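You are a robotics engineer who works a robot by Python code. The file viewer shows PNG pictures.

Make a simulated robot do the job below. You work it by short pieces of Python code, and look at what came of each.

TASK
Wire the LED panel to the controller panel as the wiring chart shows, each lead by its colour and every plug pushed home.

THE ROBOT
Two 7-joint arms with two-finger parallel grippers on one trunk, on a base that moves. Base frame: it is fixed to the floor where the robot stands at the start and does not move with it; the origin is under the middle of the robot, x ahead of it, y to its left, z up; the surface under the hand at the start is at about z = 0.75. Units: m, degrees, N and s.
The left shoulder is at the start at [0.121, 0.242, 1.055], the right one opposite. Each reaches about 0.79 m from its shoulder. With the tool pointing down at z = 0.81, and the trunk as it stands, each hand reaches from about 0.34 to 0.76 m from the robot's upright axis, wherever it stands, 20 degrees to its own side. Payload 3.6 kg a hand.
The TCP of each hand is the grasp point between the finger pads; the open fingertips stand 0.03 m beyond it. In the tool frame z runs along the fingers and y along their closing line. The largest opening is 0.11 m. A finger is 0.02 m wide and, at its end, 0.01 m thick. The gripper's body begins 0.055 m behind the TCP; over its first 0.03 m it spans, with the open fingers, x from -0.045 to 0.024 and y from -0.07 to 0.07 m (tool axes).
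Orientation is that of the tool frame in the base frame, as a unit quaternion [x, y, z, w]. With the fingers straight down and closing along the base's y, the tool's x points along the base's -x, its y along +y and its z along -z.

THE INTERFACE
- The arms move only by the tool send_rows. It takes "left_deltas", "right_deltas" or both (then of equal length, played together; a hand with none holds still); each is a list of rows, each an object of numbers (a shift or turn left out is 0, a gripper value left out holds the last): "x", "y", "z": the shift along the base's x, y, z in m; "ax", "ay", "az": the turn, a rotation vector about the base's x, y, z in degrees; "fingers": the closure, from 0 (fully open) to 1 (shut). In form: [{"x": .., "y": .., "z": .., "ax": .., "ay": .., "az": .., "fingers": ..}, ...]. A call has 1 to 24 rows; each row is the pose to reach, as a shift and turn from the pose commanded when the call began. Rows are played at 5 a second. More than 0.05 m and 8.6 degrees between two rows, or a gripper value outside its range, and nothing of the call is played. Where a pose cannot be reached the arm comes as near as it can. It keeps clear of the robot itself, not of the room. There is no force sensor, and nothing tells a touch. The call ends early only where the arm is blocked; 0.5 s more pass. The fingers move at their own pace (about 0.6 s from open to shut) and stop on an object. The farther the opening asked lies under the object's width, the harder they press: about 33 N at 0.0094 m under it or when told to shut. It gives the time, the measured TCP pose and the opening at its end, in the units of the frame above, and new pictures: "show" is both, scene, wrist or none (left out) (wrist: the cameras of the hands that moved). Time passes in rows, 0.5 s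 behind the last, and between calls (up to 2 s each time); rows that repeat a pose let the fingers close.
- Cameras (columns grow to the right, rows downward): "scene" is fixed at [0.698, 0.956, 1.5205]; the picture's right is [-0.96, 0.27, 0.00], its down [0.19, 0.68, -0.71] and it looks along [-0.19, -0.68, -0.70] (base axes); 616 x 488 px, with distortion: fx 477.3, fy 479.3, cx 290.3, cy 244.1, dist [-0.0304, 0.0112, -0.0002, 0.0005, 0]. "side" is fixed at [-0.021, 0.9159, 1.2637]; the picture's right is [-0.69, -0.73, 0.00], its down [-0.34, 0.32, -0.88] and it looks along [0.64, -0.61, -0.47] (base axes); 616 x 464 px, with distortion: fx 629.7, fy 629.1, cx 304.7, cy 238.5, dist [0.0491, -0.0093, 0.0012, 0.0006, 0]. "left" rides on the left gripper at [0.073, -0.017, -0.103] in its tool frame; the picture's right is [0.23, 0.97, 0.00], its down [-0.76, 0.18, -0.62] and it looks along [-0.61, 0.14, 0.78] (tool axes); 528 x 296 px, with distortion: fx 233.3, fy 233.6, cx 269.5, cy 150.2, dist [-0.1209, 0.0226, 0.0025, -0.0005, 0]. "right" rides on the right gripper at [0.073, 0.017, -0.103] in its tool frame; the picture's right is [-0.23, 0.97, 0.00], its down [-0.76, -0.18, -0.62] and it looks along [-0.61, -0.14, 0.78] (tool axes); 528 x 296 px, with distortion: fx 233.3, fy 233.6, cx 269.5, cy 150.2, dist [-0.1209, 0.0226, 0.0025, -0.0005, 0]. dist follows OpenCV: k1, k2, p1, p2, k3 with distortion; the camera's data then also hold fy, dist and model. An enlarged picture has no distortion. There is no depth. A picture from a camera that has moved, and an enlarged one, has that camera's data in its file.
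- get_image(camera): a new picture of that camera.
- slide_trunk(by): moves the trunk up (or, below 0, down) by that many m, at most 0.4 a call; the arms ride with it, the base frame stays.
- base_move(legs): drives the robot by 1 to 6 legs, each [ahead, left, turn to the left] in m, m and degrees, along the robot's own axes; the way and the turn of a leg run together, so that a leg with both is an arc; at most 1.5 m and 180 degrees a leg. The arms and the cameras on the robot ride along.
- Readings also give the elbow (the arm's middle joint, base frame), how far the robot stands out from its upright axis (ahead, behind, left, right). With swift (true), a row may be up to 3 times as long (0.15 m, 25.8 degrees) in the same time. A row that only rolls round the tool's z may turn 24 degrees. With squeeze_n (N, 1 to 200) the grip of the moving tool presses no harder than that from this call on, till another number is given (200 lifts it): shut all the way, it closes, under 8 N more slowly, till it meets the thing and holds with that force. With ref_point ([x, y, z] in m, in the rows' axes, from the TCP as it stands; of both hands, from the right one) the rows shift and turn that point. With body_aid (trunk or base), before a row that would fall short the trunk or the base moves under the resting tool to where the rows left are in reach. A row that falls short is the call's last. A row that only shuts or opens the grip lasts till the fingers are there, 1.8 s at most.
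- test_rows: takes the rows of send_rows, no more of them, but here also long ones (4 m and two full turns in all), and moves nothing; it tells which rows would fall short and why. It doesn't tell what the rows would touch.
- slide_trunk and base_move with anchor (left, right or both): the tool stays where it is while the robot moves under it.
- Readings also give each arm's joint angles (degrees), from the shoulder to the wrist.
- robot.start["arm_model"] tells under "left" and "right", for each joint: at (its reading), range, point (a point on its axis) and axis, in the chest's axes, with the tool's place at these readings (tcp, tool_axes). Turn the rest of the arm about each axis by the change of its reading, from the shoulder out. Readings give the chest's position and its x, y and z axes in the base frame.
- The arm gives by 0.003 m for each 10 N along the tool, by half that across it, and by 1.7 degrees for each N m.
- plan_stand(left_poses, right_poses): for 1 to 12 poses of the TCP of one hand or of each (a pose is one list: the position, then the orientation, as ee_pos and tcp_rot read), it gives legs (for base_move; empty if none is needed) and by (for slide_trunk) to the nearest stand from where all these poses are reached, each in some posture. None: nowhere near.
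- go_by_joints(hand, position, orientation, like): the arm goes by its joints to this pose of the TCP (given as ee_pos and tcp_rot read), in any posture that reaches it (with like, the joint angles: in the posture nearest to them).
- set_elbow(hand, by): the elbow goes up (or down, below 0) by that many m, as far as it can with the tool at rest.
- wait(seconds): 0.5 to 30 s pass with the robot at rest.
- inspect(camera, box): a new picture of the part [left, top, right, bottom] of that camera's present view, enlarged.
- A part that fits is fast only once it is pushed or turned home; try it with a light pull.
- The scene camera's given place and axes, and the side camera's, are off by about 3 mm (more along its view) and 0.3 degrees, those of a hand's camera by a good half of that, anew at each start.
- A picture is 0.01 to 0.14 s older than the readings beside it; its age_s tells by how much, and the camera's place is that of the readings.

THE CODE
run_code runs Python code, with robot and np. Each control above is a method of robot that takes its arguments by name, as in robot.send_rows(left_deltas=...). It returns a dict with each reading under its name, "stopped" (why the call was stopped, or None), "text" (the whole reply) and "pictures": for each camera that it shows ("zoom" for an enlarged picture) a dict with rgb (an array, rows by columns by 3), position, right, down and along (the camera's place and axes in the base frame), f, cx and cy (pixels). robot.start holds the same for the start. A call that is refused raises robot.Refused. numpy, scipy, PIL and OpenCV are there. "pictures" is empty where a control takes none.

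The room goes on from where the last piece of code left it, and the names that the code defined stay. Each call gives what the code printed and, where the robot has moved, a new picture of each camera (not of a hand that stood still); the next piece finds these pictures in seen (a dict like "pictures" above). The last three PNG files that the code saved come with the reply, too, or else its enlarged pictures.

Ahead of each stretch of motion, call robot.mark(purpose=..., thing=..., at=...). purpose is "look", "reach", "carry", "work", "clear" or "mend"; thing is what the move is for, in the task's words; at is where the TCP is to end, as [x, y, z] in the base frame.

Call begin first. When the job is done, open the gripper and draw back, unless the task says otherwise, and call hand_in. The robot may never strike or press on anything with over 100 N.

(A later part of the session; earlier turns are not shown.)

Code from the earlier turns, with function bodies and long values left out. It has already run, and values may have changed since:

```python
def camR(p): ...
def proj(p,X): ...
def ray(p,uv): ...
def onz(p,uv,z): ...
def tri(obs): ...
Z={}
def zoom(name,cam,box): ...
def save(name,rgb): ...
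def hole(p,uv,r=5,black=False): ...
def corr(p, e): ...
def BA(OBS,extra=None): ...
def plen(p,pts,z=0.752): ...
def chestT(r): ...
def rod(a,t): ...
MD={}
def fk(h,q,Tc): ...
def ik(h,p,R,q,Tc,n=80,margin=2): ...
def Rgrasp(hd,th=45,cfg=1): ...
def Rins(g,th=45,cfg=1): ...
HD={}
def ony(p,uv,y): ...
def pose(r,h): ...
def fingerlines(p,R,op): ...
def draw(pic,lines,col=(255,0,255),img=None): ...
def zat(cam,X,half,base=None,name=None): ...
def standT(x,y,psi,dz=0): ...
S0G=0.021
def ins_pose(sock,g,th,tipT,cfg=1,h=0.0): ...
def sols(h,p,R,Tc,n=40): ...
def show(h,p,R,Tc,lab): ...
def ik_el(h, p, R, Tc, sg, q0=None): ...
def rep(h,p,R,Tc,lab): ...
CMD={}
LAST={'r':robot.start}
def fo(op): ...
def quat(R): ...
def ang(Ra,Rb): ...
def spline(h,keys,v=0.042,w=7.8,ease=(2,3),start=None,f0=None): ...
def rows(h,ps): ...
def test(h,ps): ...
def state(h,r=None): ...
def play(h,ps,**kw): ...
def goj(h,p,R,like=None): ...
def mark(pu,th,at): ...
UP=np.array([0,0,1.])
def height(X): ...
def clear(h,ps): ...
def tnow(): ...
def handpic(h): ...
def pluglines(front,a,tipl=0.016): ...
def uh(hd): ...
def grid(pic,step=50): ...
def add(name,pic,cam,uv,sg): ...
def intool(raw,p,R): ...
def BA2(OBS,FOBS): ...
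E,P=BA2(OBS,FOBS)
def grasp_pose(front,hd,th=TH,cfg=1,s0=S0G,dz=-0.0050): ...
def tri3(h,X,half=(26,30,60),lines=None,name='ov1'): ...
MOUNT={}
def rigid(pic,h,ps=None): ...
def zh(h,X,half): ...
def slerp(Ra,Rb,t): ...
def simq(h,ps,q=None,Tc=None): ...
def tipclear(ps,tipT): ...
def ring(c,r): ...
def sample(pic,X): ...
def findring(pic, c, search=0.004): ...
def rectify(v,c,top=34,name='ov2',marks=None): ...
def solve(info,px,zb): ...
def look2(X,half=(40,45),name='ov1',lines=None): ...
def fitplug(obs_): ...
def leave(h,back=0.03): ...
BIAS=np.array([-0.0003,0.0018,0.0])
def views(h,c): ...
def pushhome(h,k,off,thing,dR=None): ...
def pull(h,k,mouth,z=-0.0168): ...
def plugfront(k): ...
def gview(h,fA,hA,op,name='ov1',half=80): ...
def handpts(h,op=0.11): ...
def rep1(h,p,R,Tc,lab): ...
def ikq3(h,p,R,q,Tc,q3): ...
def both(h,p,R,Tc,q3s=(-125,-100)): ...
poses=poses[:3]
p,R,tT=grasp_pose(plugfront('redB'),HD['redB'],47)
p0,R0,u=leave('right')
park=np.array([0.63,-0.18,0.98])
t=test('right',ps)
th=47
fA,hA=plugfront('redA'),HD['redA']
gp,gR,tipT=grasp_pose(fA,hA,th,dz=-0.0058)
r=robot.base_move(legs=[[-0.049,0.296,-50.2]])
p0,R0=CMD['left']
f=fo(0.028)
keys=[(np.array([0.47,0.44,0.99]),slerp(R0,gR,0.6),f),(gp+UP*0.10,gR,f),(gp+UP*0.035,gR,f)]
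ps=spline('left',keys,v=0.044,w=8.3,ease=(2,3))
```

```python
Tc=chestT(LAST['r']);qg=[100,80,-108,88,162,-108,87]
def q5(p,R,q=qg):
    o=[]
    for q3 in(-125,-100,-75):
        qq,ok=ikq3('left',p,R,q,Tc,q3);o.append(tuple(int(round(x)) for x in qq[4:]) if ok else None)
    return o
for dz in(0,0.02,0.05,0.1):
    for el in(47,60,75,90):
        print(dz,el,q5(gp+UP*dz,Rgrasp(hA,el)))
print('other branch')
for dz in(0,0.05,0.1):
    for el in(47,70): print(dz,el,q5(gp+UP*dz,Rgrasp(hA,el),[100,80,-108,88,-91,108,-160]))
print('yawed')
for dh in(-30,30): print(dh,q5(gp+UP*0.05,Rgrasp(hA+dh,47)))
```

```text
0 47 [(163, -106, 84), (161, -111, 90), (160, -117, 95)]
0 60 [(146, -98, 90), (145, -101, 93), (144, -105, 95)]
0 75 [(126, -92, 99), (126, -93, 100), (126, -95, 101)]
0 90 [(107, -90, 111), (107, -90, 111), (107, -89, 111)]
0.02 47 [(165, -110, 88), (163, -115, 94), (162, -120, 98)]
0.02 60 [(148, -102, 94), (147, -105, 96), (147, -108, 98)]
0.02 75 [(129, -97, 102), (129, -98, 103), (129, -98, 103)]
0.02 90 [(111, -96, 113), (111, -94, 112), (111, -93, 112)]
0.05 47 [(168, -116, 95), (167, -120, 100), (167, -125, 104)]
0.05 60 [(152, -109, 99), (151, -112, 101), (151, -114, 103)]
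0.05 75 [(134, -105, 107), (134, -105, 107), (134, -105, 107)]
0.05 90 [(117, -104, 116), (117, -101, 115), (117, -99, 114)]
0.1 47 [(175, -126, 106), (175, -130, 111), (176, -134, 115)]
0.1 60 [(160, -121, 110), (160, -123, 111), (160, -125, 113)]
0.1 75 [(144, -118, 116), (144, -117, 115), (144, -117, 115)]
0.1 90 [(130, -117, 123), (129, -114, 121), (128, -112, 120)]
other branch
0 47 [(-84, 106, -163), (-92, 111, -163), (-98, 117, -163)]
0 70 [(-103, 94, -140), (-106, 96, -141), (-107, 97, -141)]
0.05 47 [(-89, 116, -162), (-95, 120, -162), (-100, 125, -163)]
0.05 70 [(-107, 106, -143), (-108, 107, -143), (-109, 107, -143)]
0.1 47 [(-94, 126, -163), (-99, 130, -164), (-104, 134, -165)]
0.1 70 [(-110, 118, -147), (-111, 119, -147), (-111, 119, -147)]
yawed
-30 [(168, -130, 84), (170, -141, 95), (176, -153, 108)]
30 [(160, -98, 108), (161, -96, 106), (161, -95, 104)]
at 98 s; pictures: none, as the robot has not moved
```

```python
def cube(h,p,R,size=0.028,back=0.028):
    c,Rm=MOUNT[h];Ls=[]
    for z in(0.0,-back): Ls.append([c+Rm.T@np.array([sx*size/2,sy*size/2,z]) for sx,sy in[(-1,-1),(1,-1),(1,1),(-1,1),(-1,-1)]])
    for i in range(4): Ls.append([Ls[0][i],Ls[1][i]])
    return [np.array(l)@R.T+p for l in Ls]
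pic=corr(Z['h2'],E['scene']);im1=draw(pic,cube('right',*pose(robot.start,'right')))
pl_,Rl=CMD['left'];pic=zat('side',pl_+Rl@MOUNT['left'][0],50);im2=draw(pic,cube('left',pl_,Rl))
save('ov1',np.hstack([im1[:462],im2]))
print(np.array(cube('left',np.zeros(3),np.eye(3))[:2]).round(3))
```

```text
[[[ 0.08  -0.033 -0.095]
  [ 0.086 -0.006 -0.095]
  [ 0.065 -0.001 -0.112]
  [ 0.059 -0.028 -0.112]
  [ 0.08  -0.033 -0.095]]

 [[ 0.097 -0.037 -0.117]
  [ 0.103 -0.01  -0.117]
  [ 0.082 -0.005 -0.134]
  [ 0.076 -0.032 -0.134]
  [ 0.097 -0.037 -0.117]]]
at 98 s; pictures: ov1.png
```

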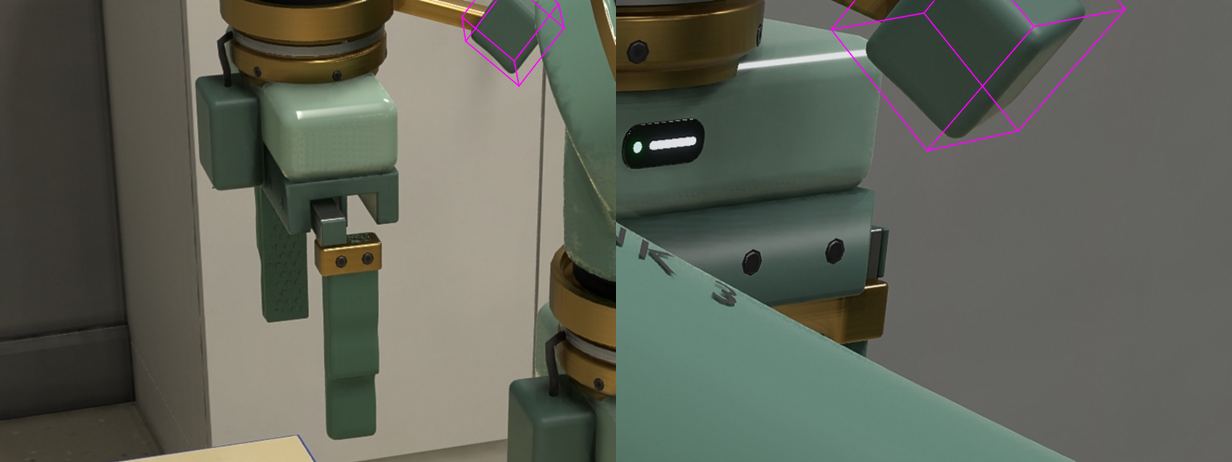

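```python
th=49;gp,gR,tipT=grasp_pose(fA,hA,th,dz=-0.0058)
def above(fA,hA,el,dz): 
    p,R,_=grasp_pose(fA,hA,el,dz=-0.0058+dz);return p,R
keys=[(np.array([0.45,0.40,0.99]),slerp(R0,Rgrasp(hA,82),0.7),f),above(fA,hA,68,0.11)+(f,),above(fA,hA,55,0.035)+(f,)]
ps=spline('left',keys,v=0.044,w=8.3,ease=(2,3));print(len(ps),clear('left',ps));print(simq('left',ps+[(gp,gR,f)]));print(test('left',ps+[(gp,gR,f)]))
```

```text
12 [268, 258, 243, 226, 208, 186, 159, 128, 93, 64, 44, 34]
[[ 160   50 -115  122  162 -108  102    1]
 [ 160   53 -117  123  161 -108  105    1]
 [ 162   58 -121  125  160 -109  109    1]
 [ 163   63 -125  126  159 -110  114    1]
 [ 164   69 -129  126  157 -112  118    1]
 [ 164   76 -133  125  156 -115  121    1]
 [ 164   82 -137  122  155 -119  122    1]
 [ 161   87 -139  117  154 -120  119    1]
 [ 156   87 -142  110  153 -115  110    1]
 [ 151   85 -145  105  154 -110  101    1]
 [ 145   83 -145  101  155 -106   95    1]
 [ 141   81 -145   98  156 -104   91    1]
 [ 126   76 -139   90  162 -101   81    1]]
every row is in reach
at 98 s; pictures: scene, side
```

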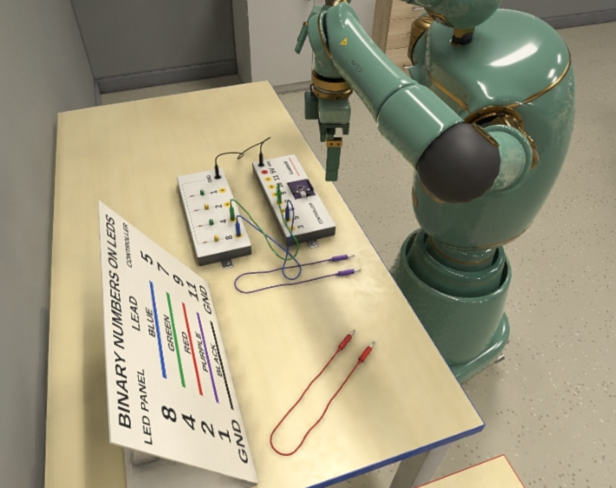

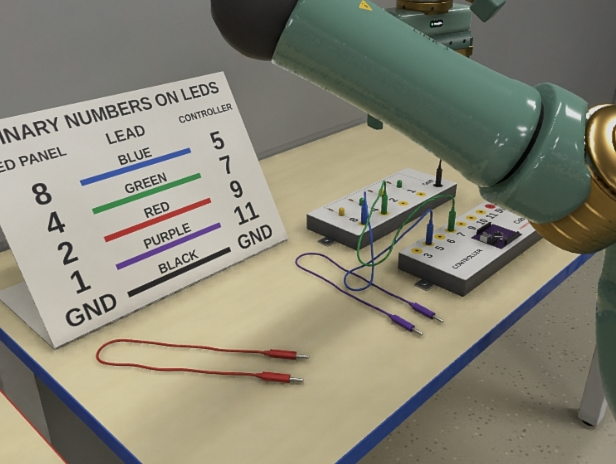

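```python
r=play('left',ps)
v=gview('left',fA,hA,0.028)
```

```text
t 100.9 left pos [0.4739 0.5071 0.815 ] meas-cmd mm [-0.8  0.2  0.1] deg [ 0.02 -0.23 -0.03] open 0.028 q [123.9, 83.6, -124.2, 98.3, 155.6, -108.3, 95.1] stopped None
at 101 s; pictures: scene, left, side, ov1.png
```

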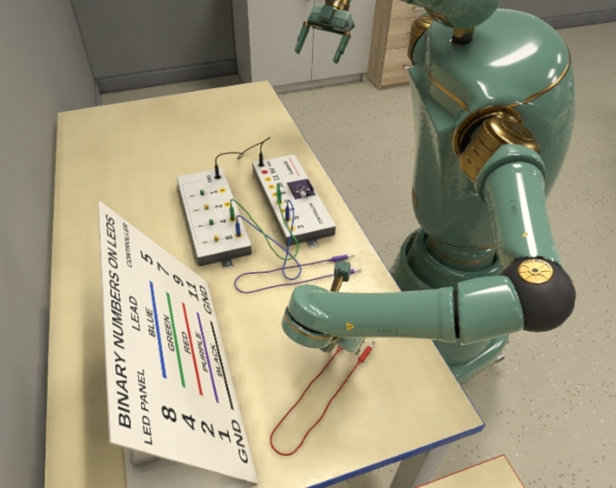

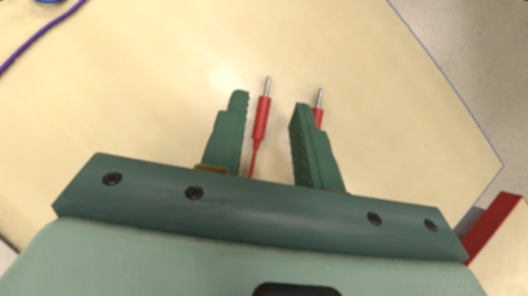

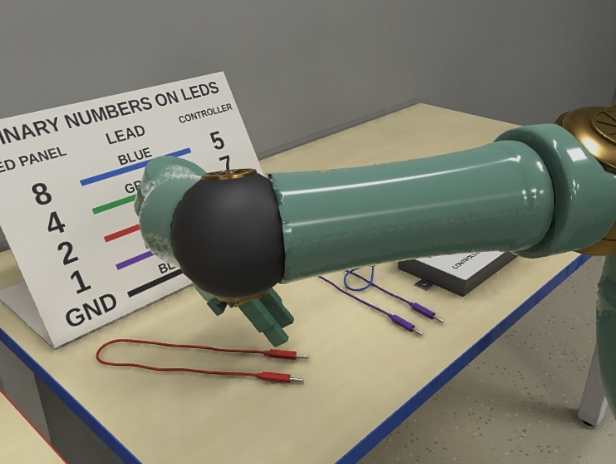

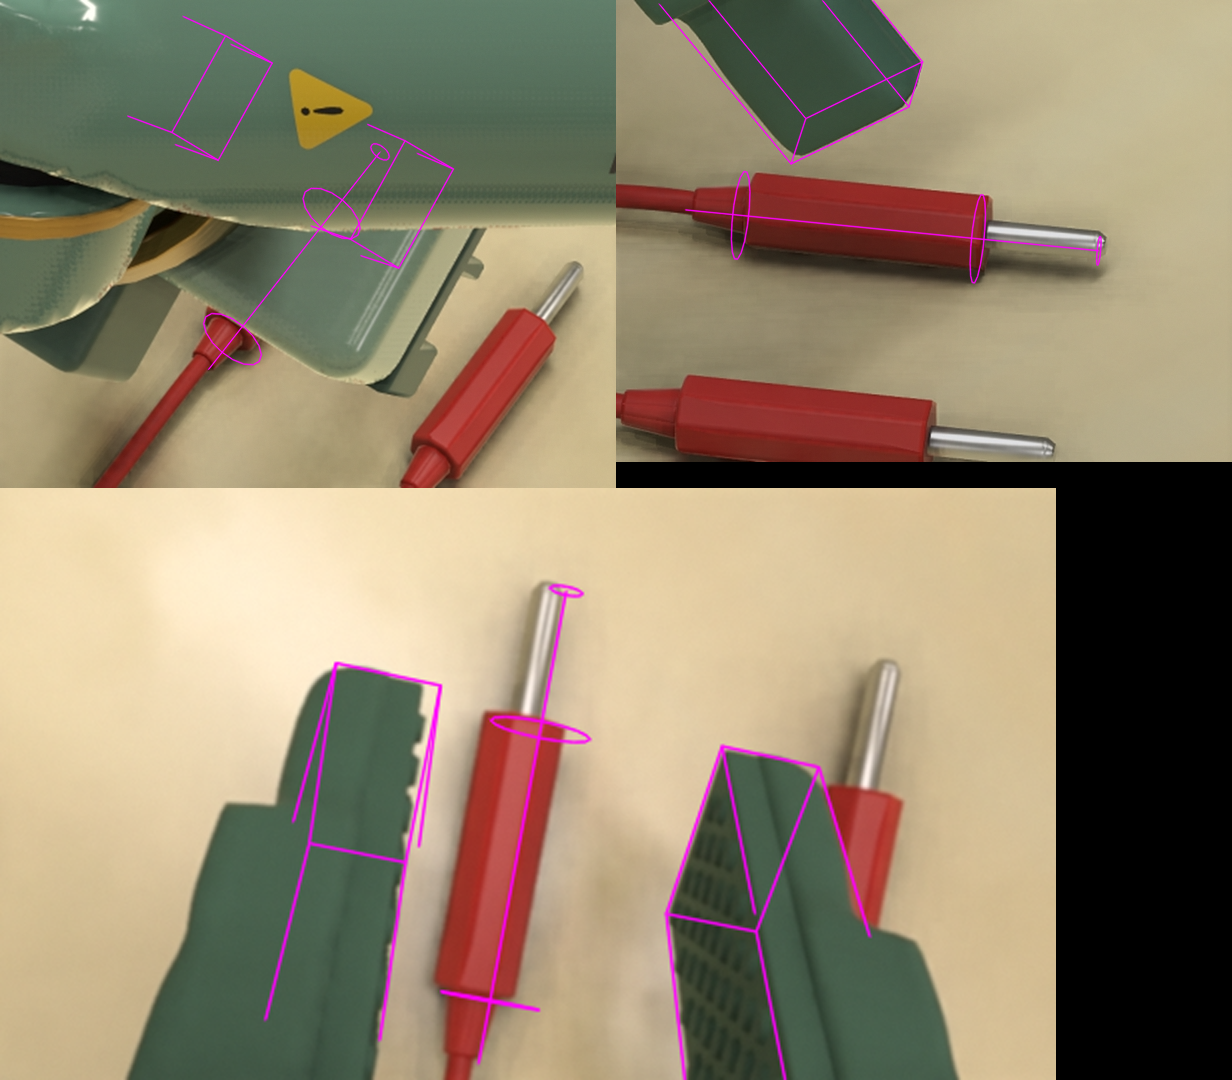

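```python
BL=BIAS*0.2
fA=fA-BIAS+BL;gp,gR,tipT=grasp_pose(fA,hA,th,dz=-0.0058)
ps=spline('left',[above(fA,hA,50.5,0.012)+(f,),(gp,gR,f)],v=0.016,ease=(0,2));t=test('left',ps);print(len(ps),t);assert t=='every row is in reach'
r=play('left',ps)
if abs(r['left_ee_pos'][2]-gp[2]-0.0005)<0.0018: r=play('left',[(gp,gR,1.0)])
v=gview('left',fA,hA,r['left_opening'])
tipT=gR.T@(fA+uh(hA)*0.0172-gp)
ip,iR=ins_pose(P['L2']+BL,3,th,tipT,h=0.006)
keys=[above(fA,hA,58,0.05)+(1,),(np.array([0.50,0.42,0.95]),slerp(gR,iR,0.4),1),(np.array([0.575,0.18,0.97]),slerp(gR,iR,0.9),1),(ip+UP*0.11,iR,1),(ip+UP*0.04,iR,1),(ip,iR,1)]
ps=spline('left',keys,v=0.044,w=8.4);print(ang(gR,iR),len(ps),clear('left',ps),tipclear(ps,tipT));print(simq('left',ps)[::2]);print(test('left',ps))
print('camera housing at seat',np.array(cube('left',ip-UP*0.024,iR,0.024,0.024)[:2]).reshape(-1,3).round(3))
```

```text
4 every row is in reach
t 102.0 left pos [0.4769 0.5082 0.7799] meas-cmd mm [-0.6  0.9  1.2] deg [-0.03  0.14 -0.12] open 0.028 q [114.0, 78.5, -122.8, 89.9, 160.6, -106.0, 86.3] stopped None
t 102.6 left pos [0.4772 0.5081 0.7799] meas-cmd mm [-0.3  0.8  1.2] deg [-0.    0.27 -0.28] open 0.009 q [113.9, 78.5, -122.7, 89.9, 160.7, -106.0, 86.2] stopped None
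95.0371549424368 18 [13, 39, 76, 109, 136, 155, 167, 174, 178, 181, 162, 117, 114, 131, 92, 60, 39, 28] [ 17  40  72 101 123 138 147 153 156 158 160 128  77 108  69  37  16   5]
[[ 117   81 -122   94  158 -106   90    1]
 [ 128   85 -116  108  151 -111  105    1]
 [ 135   81 -110  118  145 -111  114    1]
 [ 137   69 -107  124  133 -104  121    1]
 [ 136   53 -106  125  118 -100  130    1]
 [ 134   35 -107  120  106 -101  139    1]
 [ 131   18 -109  110   98 -104  144    1]
 [ 124    8 -113  101   89 -103  148    1]
 [ 118    6 -116   99   82 -101  151    1]]
every row is in reach
camera housing at seat [[0.466 0.037 0.818]
 [0.461 0.06  0.814]
 [0.461 0.064 0.838]
 [0.466 0.041 0.842]
 [0.466 0.037 0.818]
 [0.442 0.032 0.82 ]
 [0.437 0.055 0.815]
 [0.438 0.06  0.839]
 [0.442 0.036 0.843]
 [0.442 0.032 0.82 ]]
at 103 s; pictures: scene, left, side, ov1.png
```

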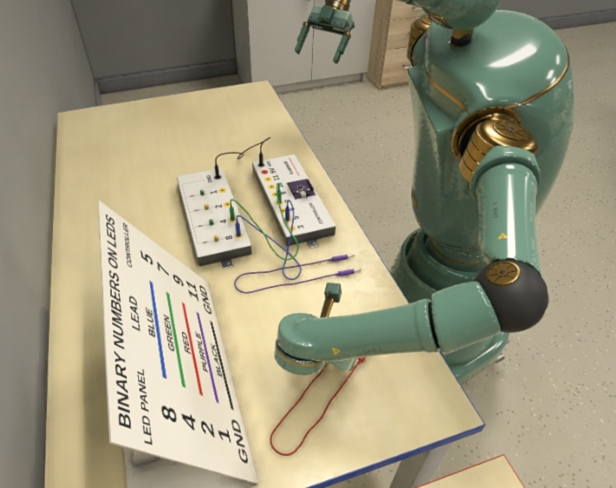

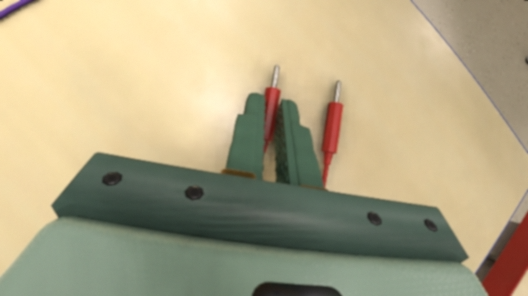

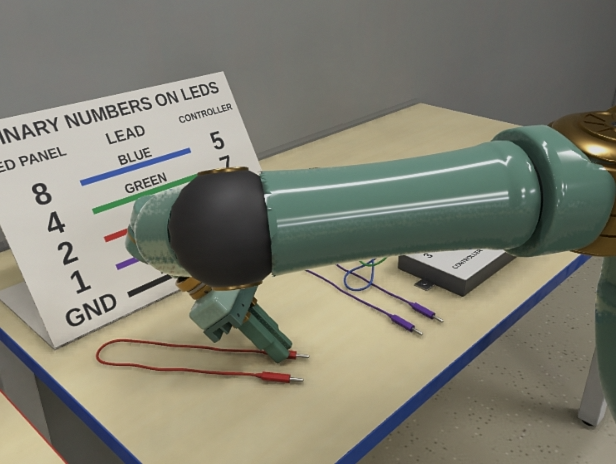

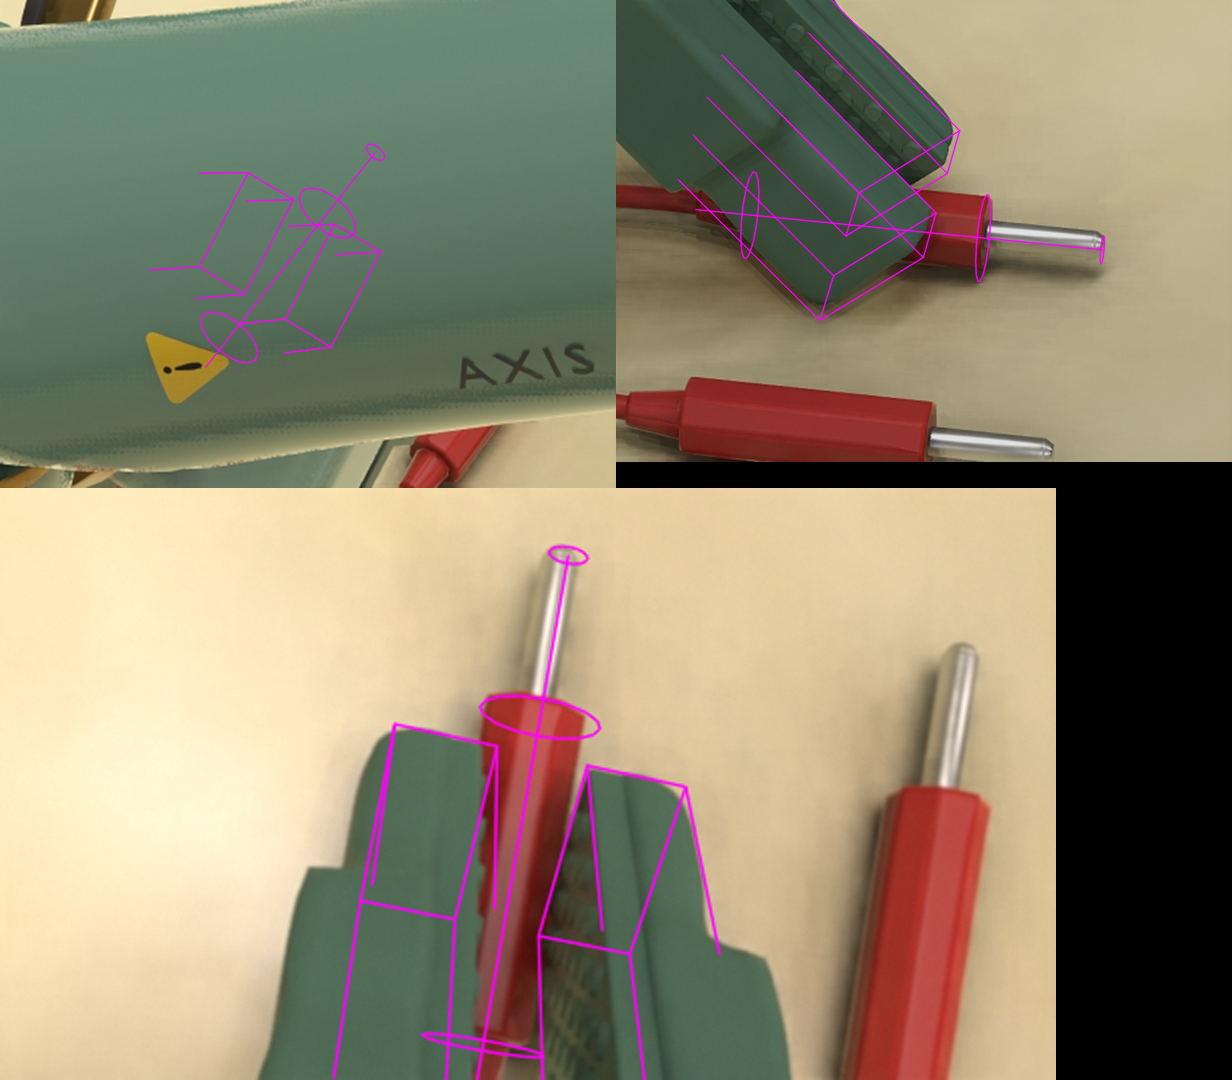

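```python
keys=[above(fA,hA,58,0.05)+(1,),(np.array([0.50,0.42,0.93]),slerp(gR,iR,0.4),1),(np.array([0.565,0.2,0.945]),slerp(gR,iR,0.9),1),(ip+UP*0.10,iR,1),(ip+UP*0.04,iR,1),(ip,iR,1)]
ps=spline('left',keys,v=0.044,w=8.4);t=test('left',ps);print(t,np.array([p+R@tipT for p,R,_ in ps])[8:]);assert t=='every row is in reach'
mark('carry','red lead, plug to LED socket 2',ip)
r=play('left',ps)
v=views('left',P['L2']);info=rectify(v,P['L2'])
a,b=look2(np.array([0.52,0.28,0.8]),(110,140),'ov1')
```

```text
every row is in reach [[0.5333 0.2924 0.8832]
 [0.5513 0.2556 0.8853]
 [0.5686 0.2168 0.8877]
 [0.5839 0.1772 0.8896]
 [0.5962 0.1367 0.8899]
 [0.6062 0.0964 0.8837]
 [0.6113 0.0755 0.852 ]
 [0.6113 0.0755 0.8203]
 [0.6113 0.0755 0.7991]
 [0.6113 0.0755 0.7885]]
t 107.2 left pos [0.5875 0.0746 0.8379] meas-cmd mm [-0.4  0.3 -0.9] deg [-0.19 -0.08  0.19] open 0.009 q [114.2, 6.7, -115.1, 99.0, 79.8, -103.0, 151.8] stopped None
scene ring seen at [-0.07  0.33  0.  ] r 9.04 lat [-0.99  0.1   0.  ] elev 40
side ring seen at [-0.69  0.68  0.  ] r 9.04 lat [-0.8 -0.6  0. ] elev 25
left ring seen at [ 1.11 -0.61  0.  ] r 9.05 lat [ 0.16 -0.99  0.  ] elev 25
at 107 s; pictures: scene, left, side, ov2.png, ov1.png
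```

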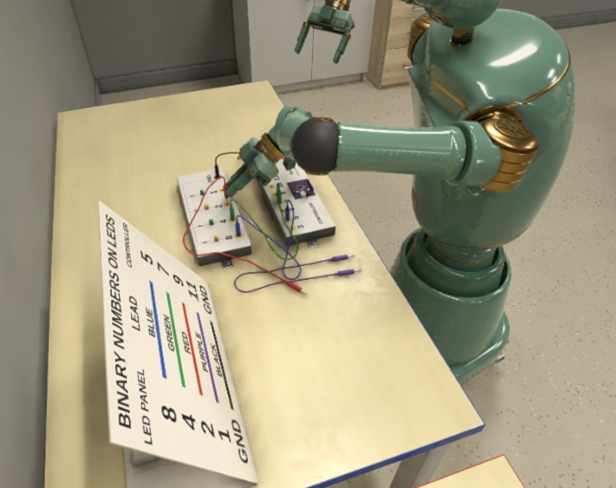

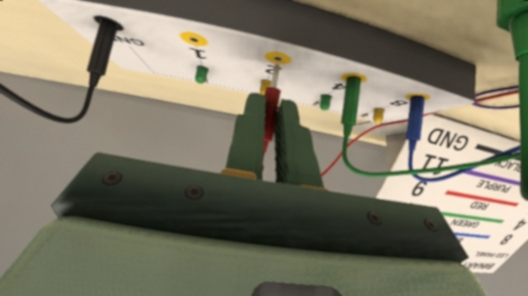

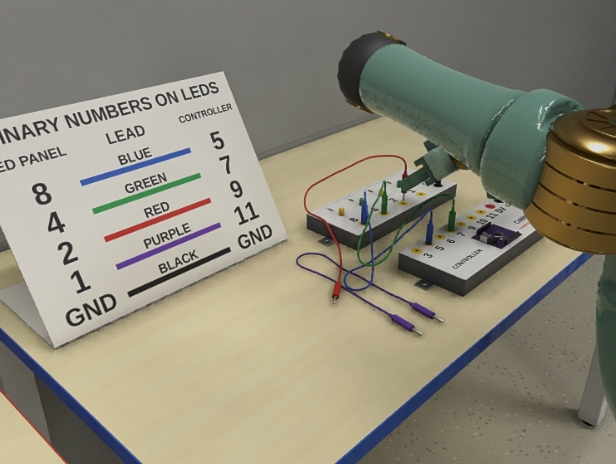

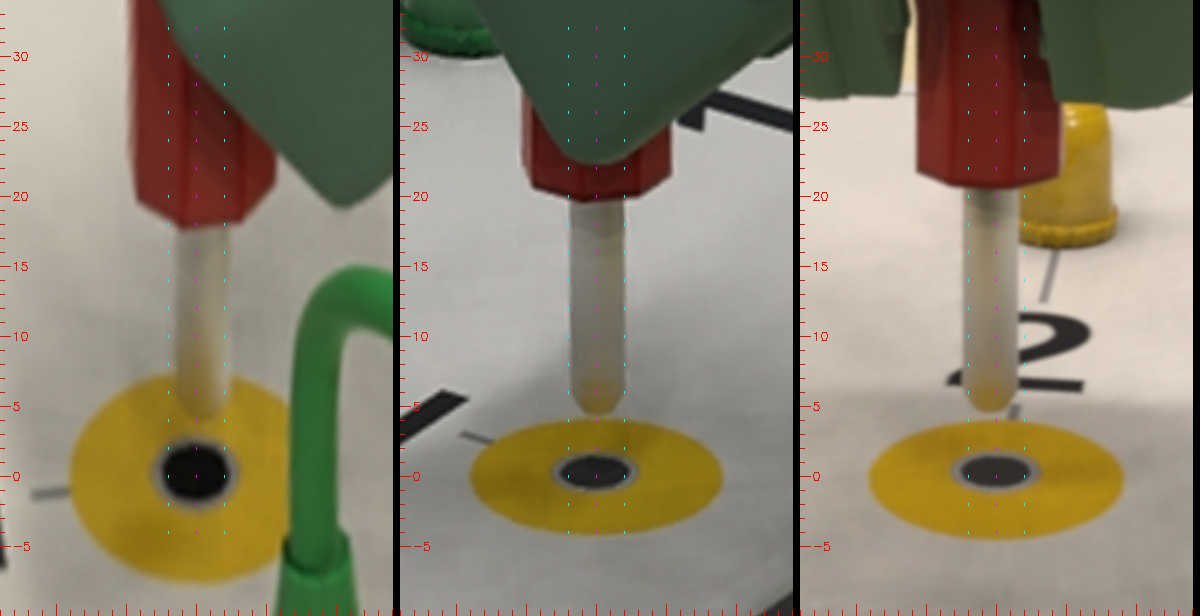

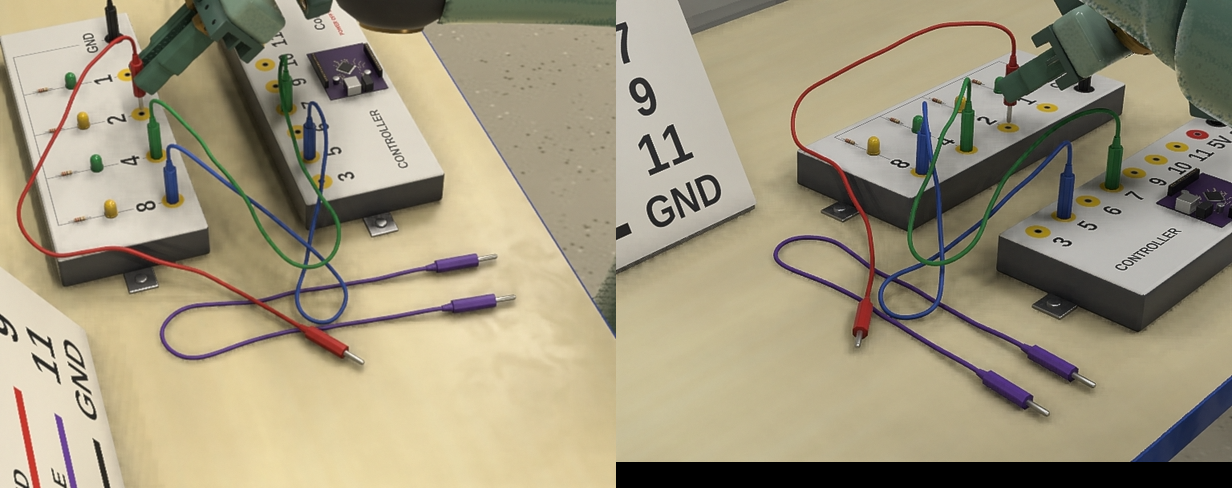

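```python
off=solve(info,[203,598,990.5],[3.8,4.3,4.6])
mouth=pushhome('left','L2',off,'red lead, plug into LED socket 2')
if LAST['r']['left_ee_pos'][2]-CMD['left'][0][2]<0.0055: pull('left','L2',mouth,z=-0.0165)
a,b=look2(np.array([0.505,0.345,0.755]),(38,48),'ov3')
```

```text
tip-hole mm [-0.4379  0.3459  5.0452] resid (sigmas) [-0.1968  0.5356 -0.0096  0.1223 -0.1915 -0.6579]
t 109.1 left pos [0.587  0.0751 0.8161] meas-cmd mm [-1.4  1.2  3.3] deg [-0.08 -0.44  0.23] open 0.009 q [111.3, 5.8, -116.5, 97.3, 76.7, -102.3, 152.6] stopped None
scene ring seen at [-0.13  0.32  0.  ] r 9.11 lat [-0.99  0.1   0.  ] elev 40
side ring seen at [-0.69  0.68  0.  ] r 9.06 lat [-0.8 -0.6  0. ] elev 25
left ring seen at [-4.22  1.17  0.  ] r 9.57 lat [ 0.18 -0.98  0.  ] elev 17
t 109.7 left pos [0.5874 0.0751 0.8164] meas-cmd mm [-1.   1.2 -0.9] deg [-0.09  0.07  0.23] open 0.009 q [111.5, 6.0, -116.3, 97.4, 77.1, -102.1, 152.2] stopped None
scene ring seen at [-0.13  0.3   0.  ] r 9.12 lat [-0.99  0.1   0.  ] elev 40
side ring seen at [-0.68  0.68  0.  ] r 9.07 lat [-0.8 -0.6  0. ] elev 25
left ring seen at [ 3.39 -0.28  0.  ] r 9.24 lat [ 0.16 -0.99  0.  ] elev 18
at 110 s; pictures: scene, left, side, ov1.png, ov2.png, ov3.png
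```

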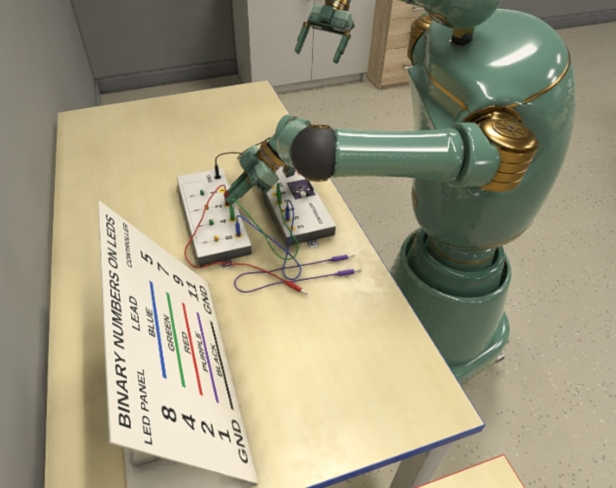

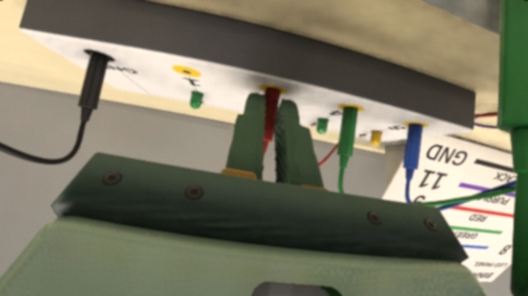

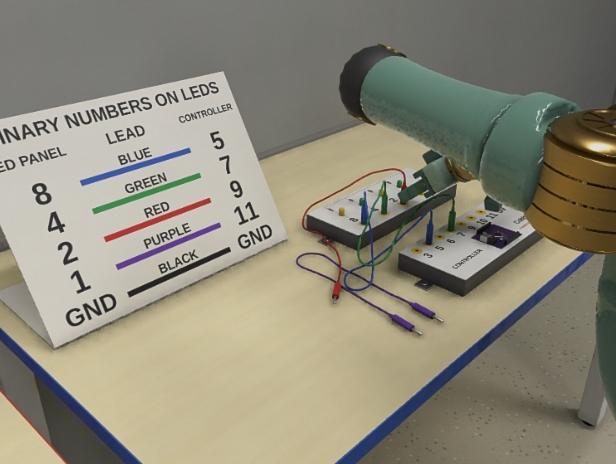

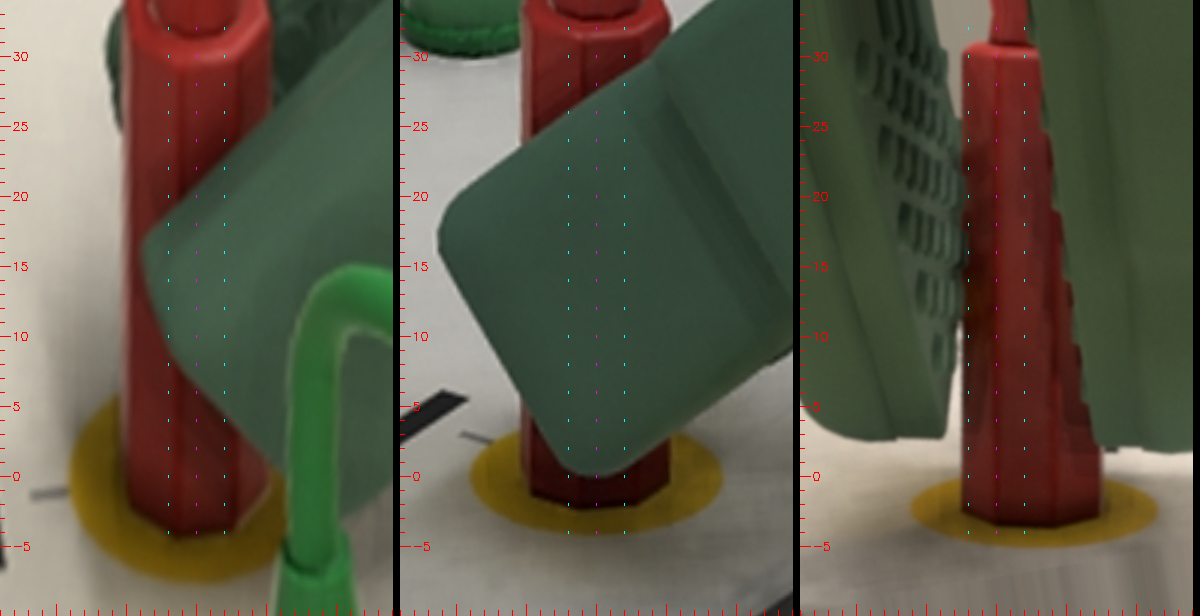

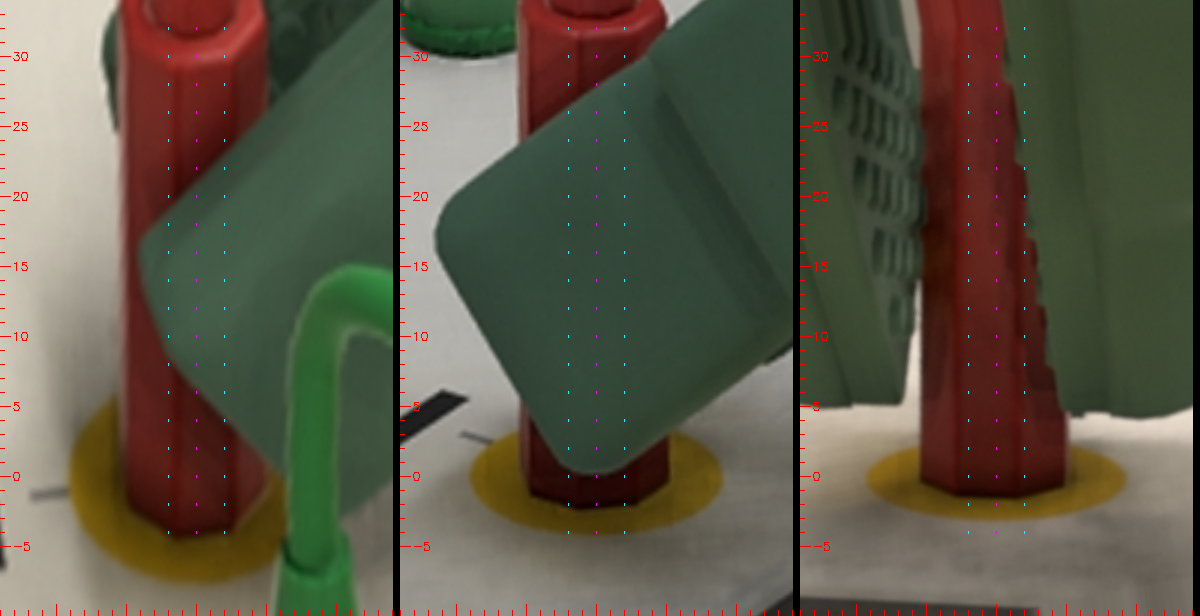

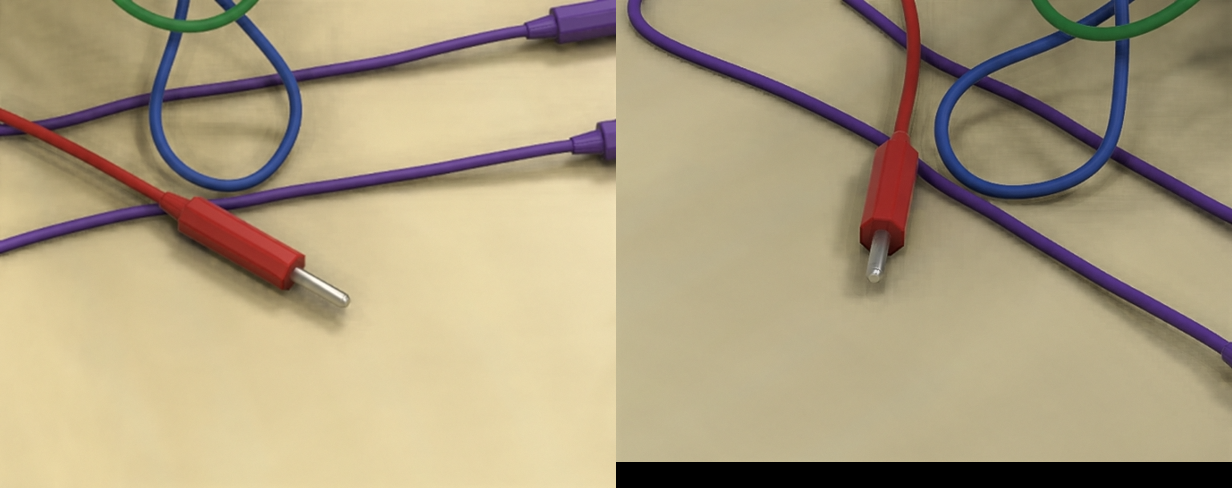

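```python
o=[(a,(348,302),(295,272),(189,213)),(b,(259,276),(266,235),(281,155))]
fA,hA=fitplug(o)
for i in (1,2,3): print(tri([(o[0][0],o[0][i]),(o[1][0],o[1][i])]))
uA=uh(hA);nA=np.cross(UP,uA)
for q in [(100,222),(160,211),(240,198),(300,188),(360,180)]:
    X=onz(a,q,0.752)-fA;print('purple cable s %.1f lateral %.1f'%(-X@uA*1e3,X@nA*1e3))
X=tri([(a,(228,186)),(b,(350,172))]);print('blue apex',X,-(X[0]-fA)@uA,(X[0]-fA)@nA)
th=47;gp,gR,tipT=grasp_pose(fA+BL,hA,th,s0=0.018,dz=-0.0062)
for dz in(0,0.05,0.1):
    for el in(47,60,75): print(dz,el,q5(*grasp_pose(fA,hA,el,dz=dz-0.006)[:2],[104,52,-114,111,144,-139,69]))
```

```text
front [0.5106 0.3532] heading 128.4 resid px [ 0.9 -0.5 -0.8 -1.1 -0.6 -1.3 -0.9  1.3 -0.1  0.2 -0.5  0.9]
(array([0.5001, 0.3665, 0.7553]), [np.float64(0.00023237456266794092), np.float64(0.00023237456266804164)])
(array([0.5105, 0.3535, 0.7554]), [np.float64(0.00017161223598721945), np.float64(0.00017161223598740225)])
(array([0.5316, 0.3268, 0.7555]), [np.float64(0.00029702848772260917), np.float64(0.0002970284877224791)])
purple cable s 52.3 lateral -14.3
purple cable s 41.9 lateral -1.9
purple cable s 27.5 lateral 14.1
purple cable s 16.7 lateral 26.3
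purple cable s 5.4 lateral 38.0
blue apex (array([0.5184, 0.3175, 0.7524]), [np.float64(0.0006807494166770825), np.float64(0.0006807494166770439)]) 0.03283599387923777 0.016096388314614705
0 47 [(154, -125, 56), (160, -155, 81), None]
0 60 [(140, -108, 50), (141, -132, 66), None]
0 75 [(125, -92, 47), (124, -112, 56), (127, -133, 67)]
0.05 47 [(161, -131, 60), None, None]
0.05 60 [(147, -114, 53), (151, -139, 72), None]
0.05 75 [(133, -98, 48), (133, -118, 60), (139, -140, 74)]
0.1 47 [(170, -138, 64), None, None]
0.1 60 [(155, -120, 55), (162, -146, 78), None]
0.1 75 [(141, -103, 49), (143, -124, 63), (152, -148, 82)]
at 110 s; pictures: none, as the robot has not moved
```

```python
fA=fA+BL+np.array([0,0.0005,0]);S0R=0.018
def above(fA,hA,el,dz,s0=S0G): 
    p,R,_=grasp_pose(fA,hA,el,s0=s0,dz=-0.006+dz);return p,R
th=48;gp,gR=above(fA,hA,th,0,S0R)
p0,R0,u=leave('left');f=fo(0.0185)
keys=[(p0-u*0.025+UP*0.03,R0,f),(p0-u*0.045+UP*0.12,slerp(R0,gR,0.1),f),(np.array([0.53,0.22,0.95]),slerp(R0,Rgrasp(hA,75),0.7),f),above(fA,hA,66,0.10,S0R)+(f,),above(fA,hA,53,0.025,S0R)+(f,)]
ps=spline('left',keys,v=0.044,w=8.3,f0=f,ease=(2,3));print(len(ps),clear('left',ps));print(simq('left',ps+[(gp,gR,f)])[::2]);print(test('left',ps+[(gp,gR,f)]))
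print([round(float((handpts('left',.02)@R.T+p)[:,2].min()),3) for p,R,_ in ps]);print(np.array([p for p,_,_ in ps]))
```

```text
17 [-13, 56, 84, 120, 136, 145, 156, 156, 156, 154, 145, 130, 109, 80, 54, 34, 24]
[[ 113    6 -116   99   79 -104  153    1]
 [ 121    7 -110  105   93 -107  150    1]
 [ 125   17 -103  109  106 -106  130    1]
 [ 125   27  -98  112  116 -106  111    1]
 [ 124   35  -97  111  129 -110   93    1]
 [ 123   41  -99  109  140 -117   80    1]
 [ 120   44 -104  105  148 -126   70    1]
 [ 114   39 -110   97  151 -131   66    1]
 [ 110   35 -113   91  151 -133   65    1]]
every row is in reach
[0.801, 0.824, 0.862, 0.891, 0.902, 0.908, 0.91, 0.91, 0.909, 0.905, 0.895, 0.88, 0.859, 0.831, 0.804, 0.784, 0.774]
[[0.5801 0.0735 0.8282]
 [0.5666 0.0728 0.8522]
 [0.5537 0.0721 0.8913]
 [0.5459 0.0839 0.9223]
 [0.5416 0.1044 0.935 ]
 [0.5386 0.127  0.9412]
 [0.5363 0.1507 0.944 ]
 [0.5341 0.1752 0.9445]
 [0.5321 0.2006 0.9425]
 [0.5301 0.227  0.9372]
 [0.5282 0.2544 0.9277]
 [0.5266 0.2828 0.913 ]
 [0.5256 0.3076 0.8917]
 [0.5256 0.3248 0.8626]
 [0.5265 0.3315 0.8351]
 [0.5274 0.3325 0.8146]
 [0.528  0.3321 0.8043]]
at 110 s; pictures: scene, side
```

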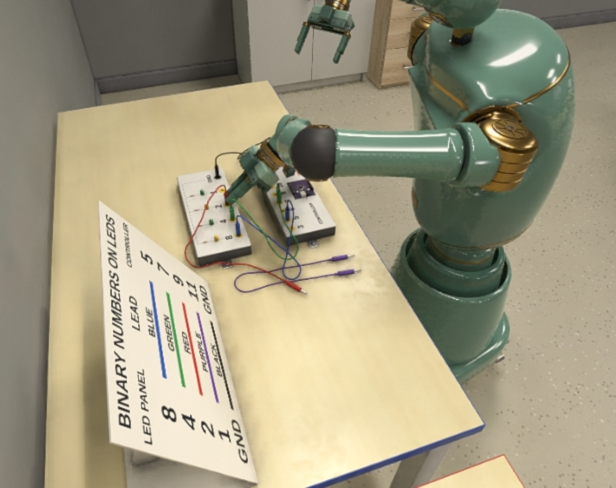

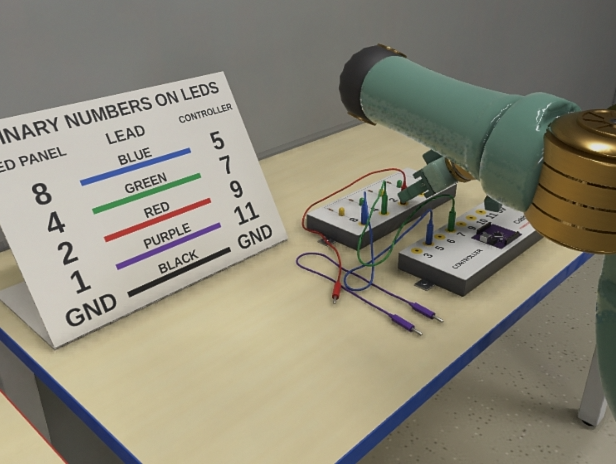

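```python
mark('clear','red lead, plug in LED socket 2',keys[0][0])
play('left',[(p0,R0,f)])
mark('reach','red lead, second plug',gp)
r=play('left',ps)
v=gview('left',fA,hA,0.0185)
```

```text
t 110.4 left pos [0.5884 0.0747 0.8169] meas-cmd mm [ 0.   0.8 -0.4] deg [0.01 0.18 0.28] open 0.018 q [111.6, 6.1, -116.1, 97.5, 77.4, -102.1, 152.0] stopped None
t 114.2 left pos [0.5258 0.3314 0.8043] meas-cmd mm [-2.2 -0.7 -0. ] deg [ 0.09 -0.18  0.22] open 0.018 q [109.3, 35.1, -112.4, 90.6, 151.2, -132.5, 65.2] stopped None
at 114 s; pictures: scene, left, side, ov1.png
```

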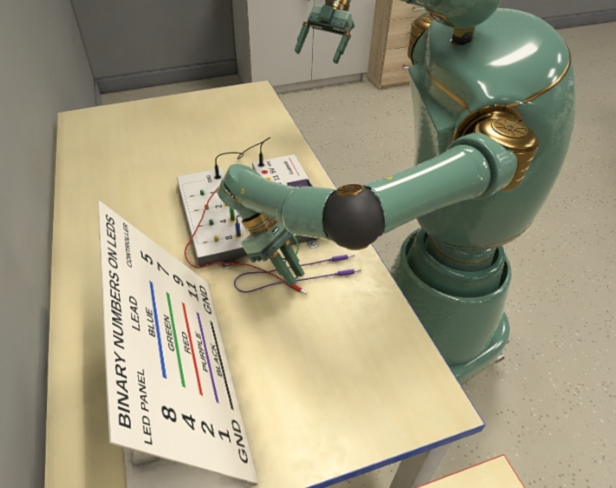

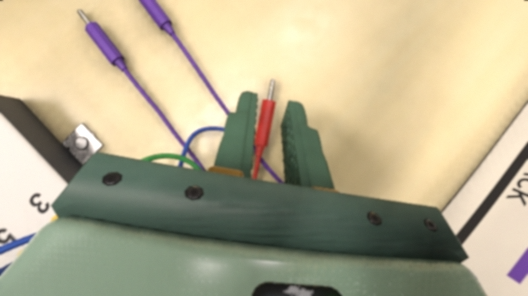

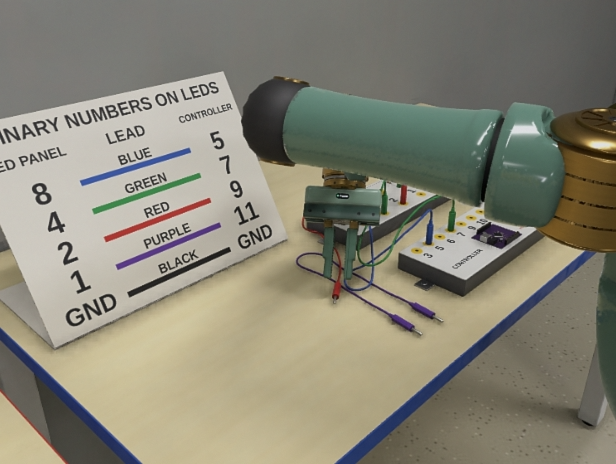

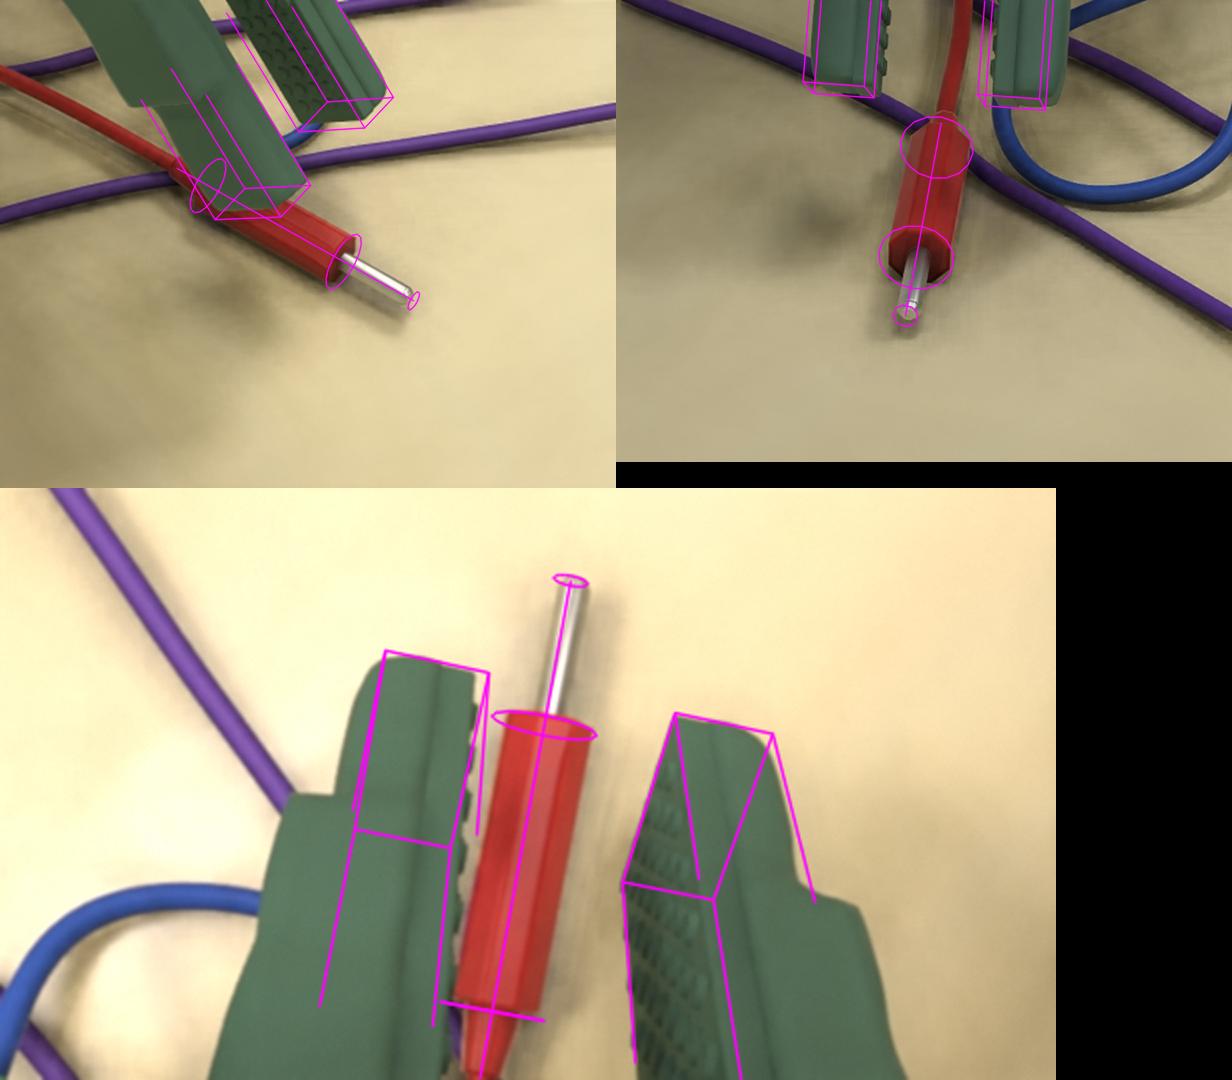

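```python
fA=fA-nA*0.0012;gp,gR=above(fA,hA,th,0,S0R)
ps=spline('left',[above(fA,hA,49.5,0.009,S0R)+(f,),(gp,gR,f)],v=0.014,ease=(0,2));t=test('left',ps);print(len(ps),t);assert t=='every row is in reach'
r=play('left',ps)
v=gview('left',fA,hA,0.0185)
```

```text
3 every row is in reach
t 115.3 left pos [0.5311 0.3309 0.779 ] meas-cmd mm [0.6 0.1 0.7] deg [-0.12  0.   -0.26] open 0.018 q [106.2, 30.7, -115.0, 83.8, 152.6, -134.2, 63.5] stopped None
at 115 s; pictures: scene, left, side, ov1.png
```

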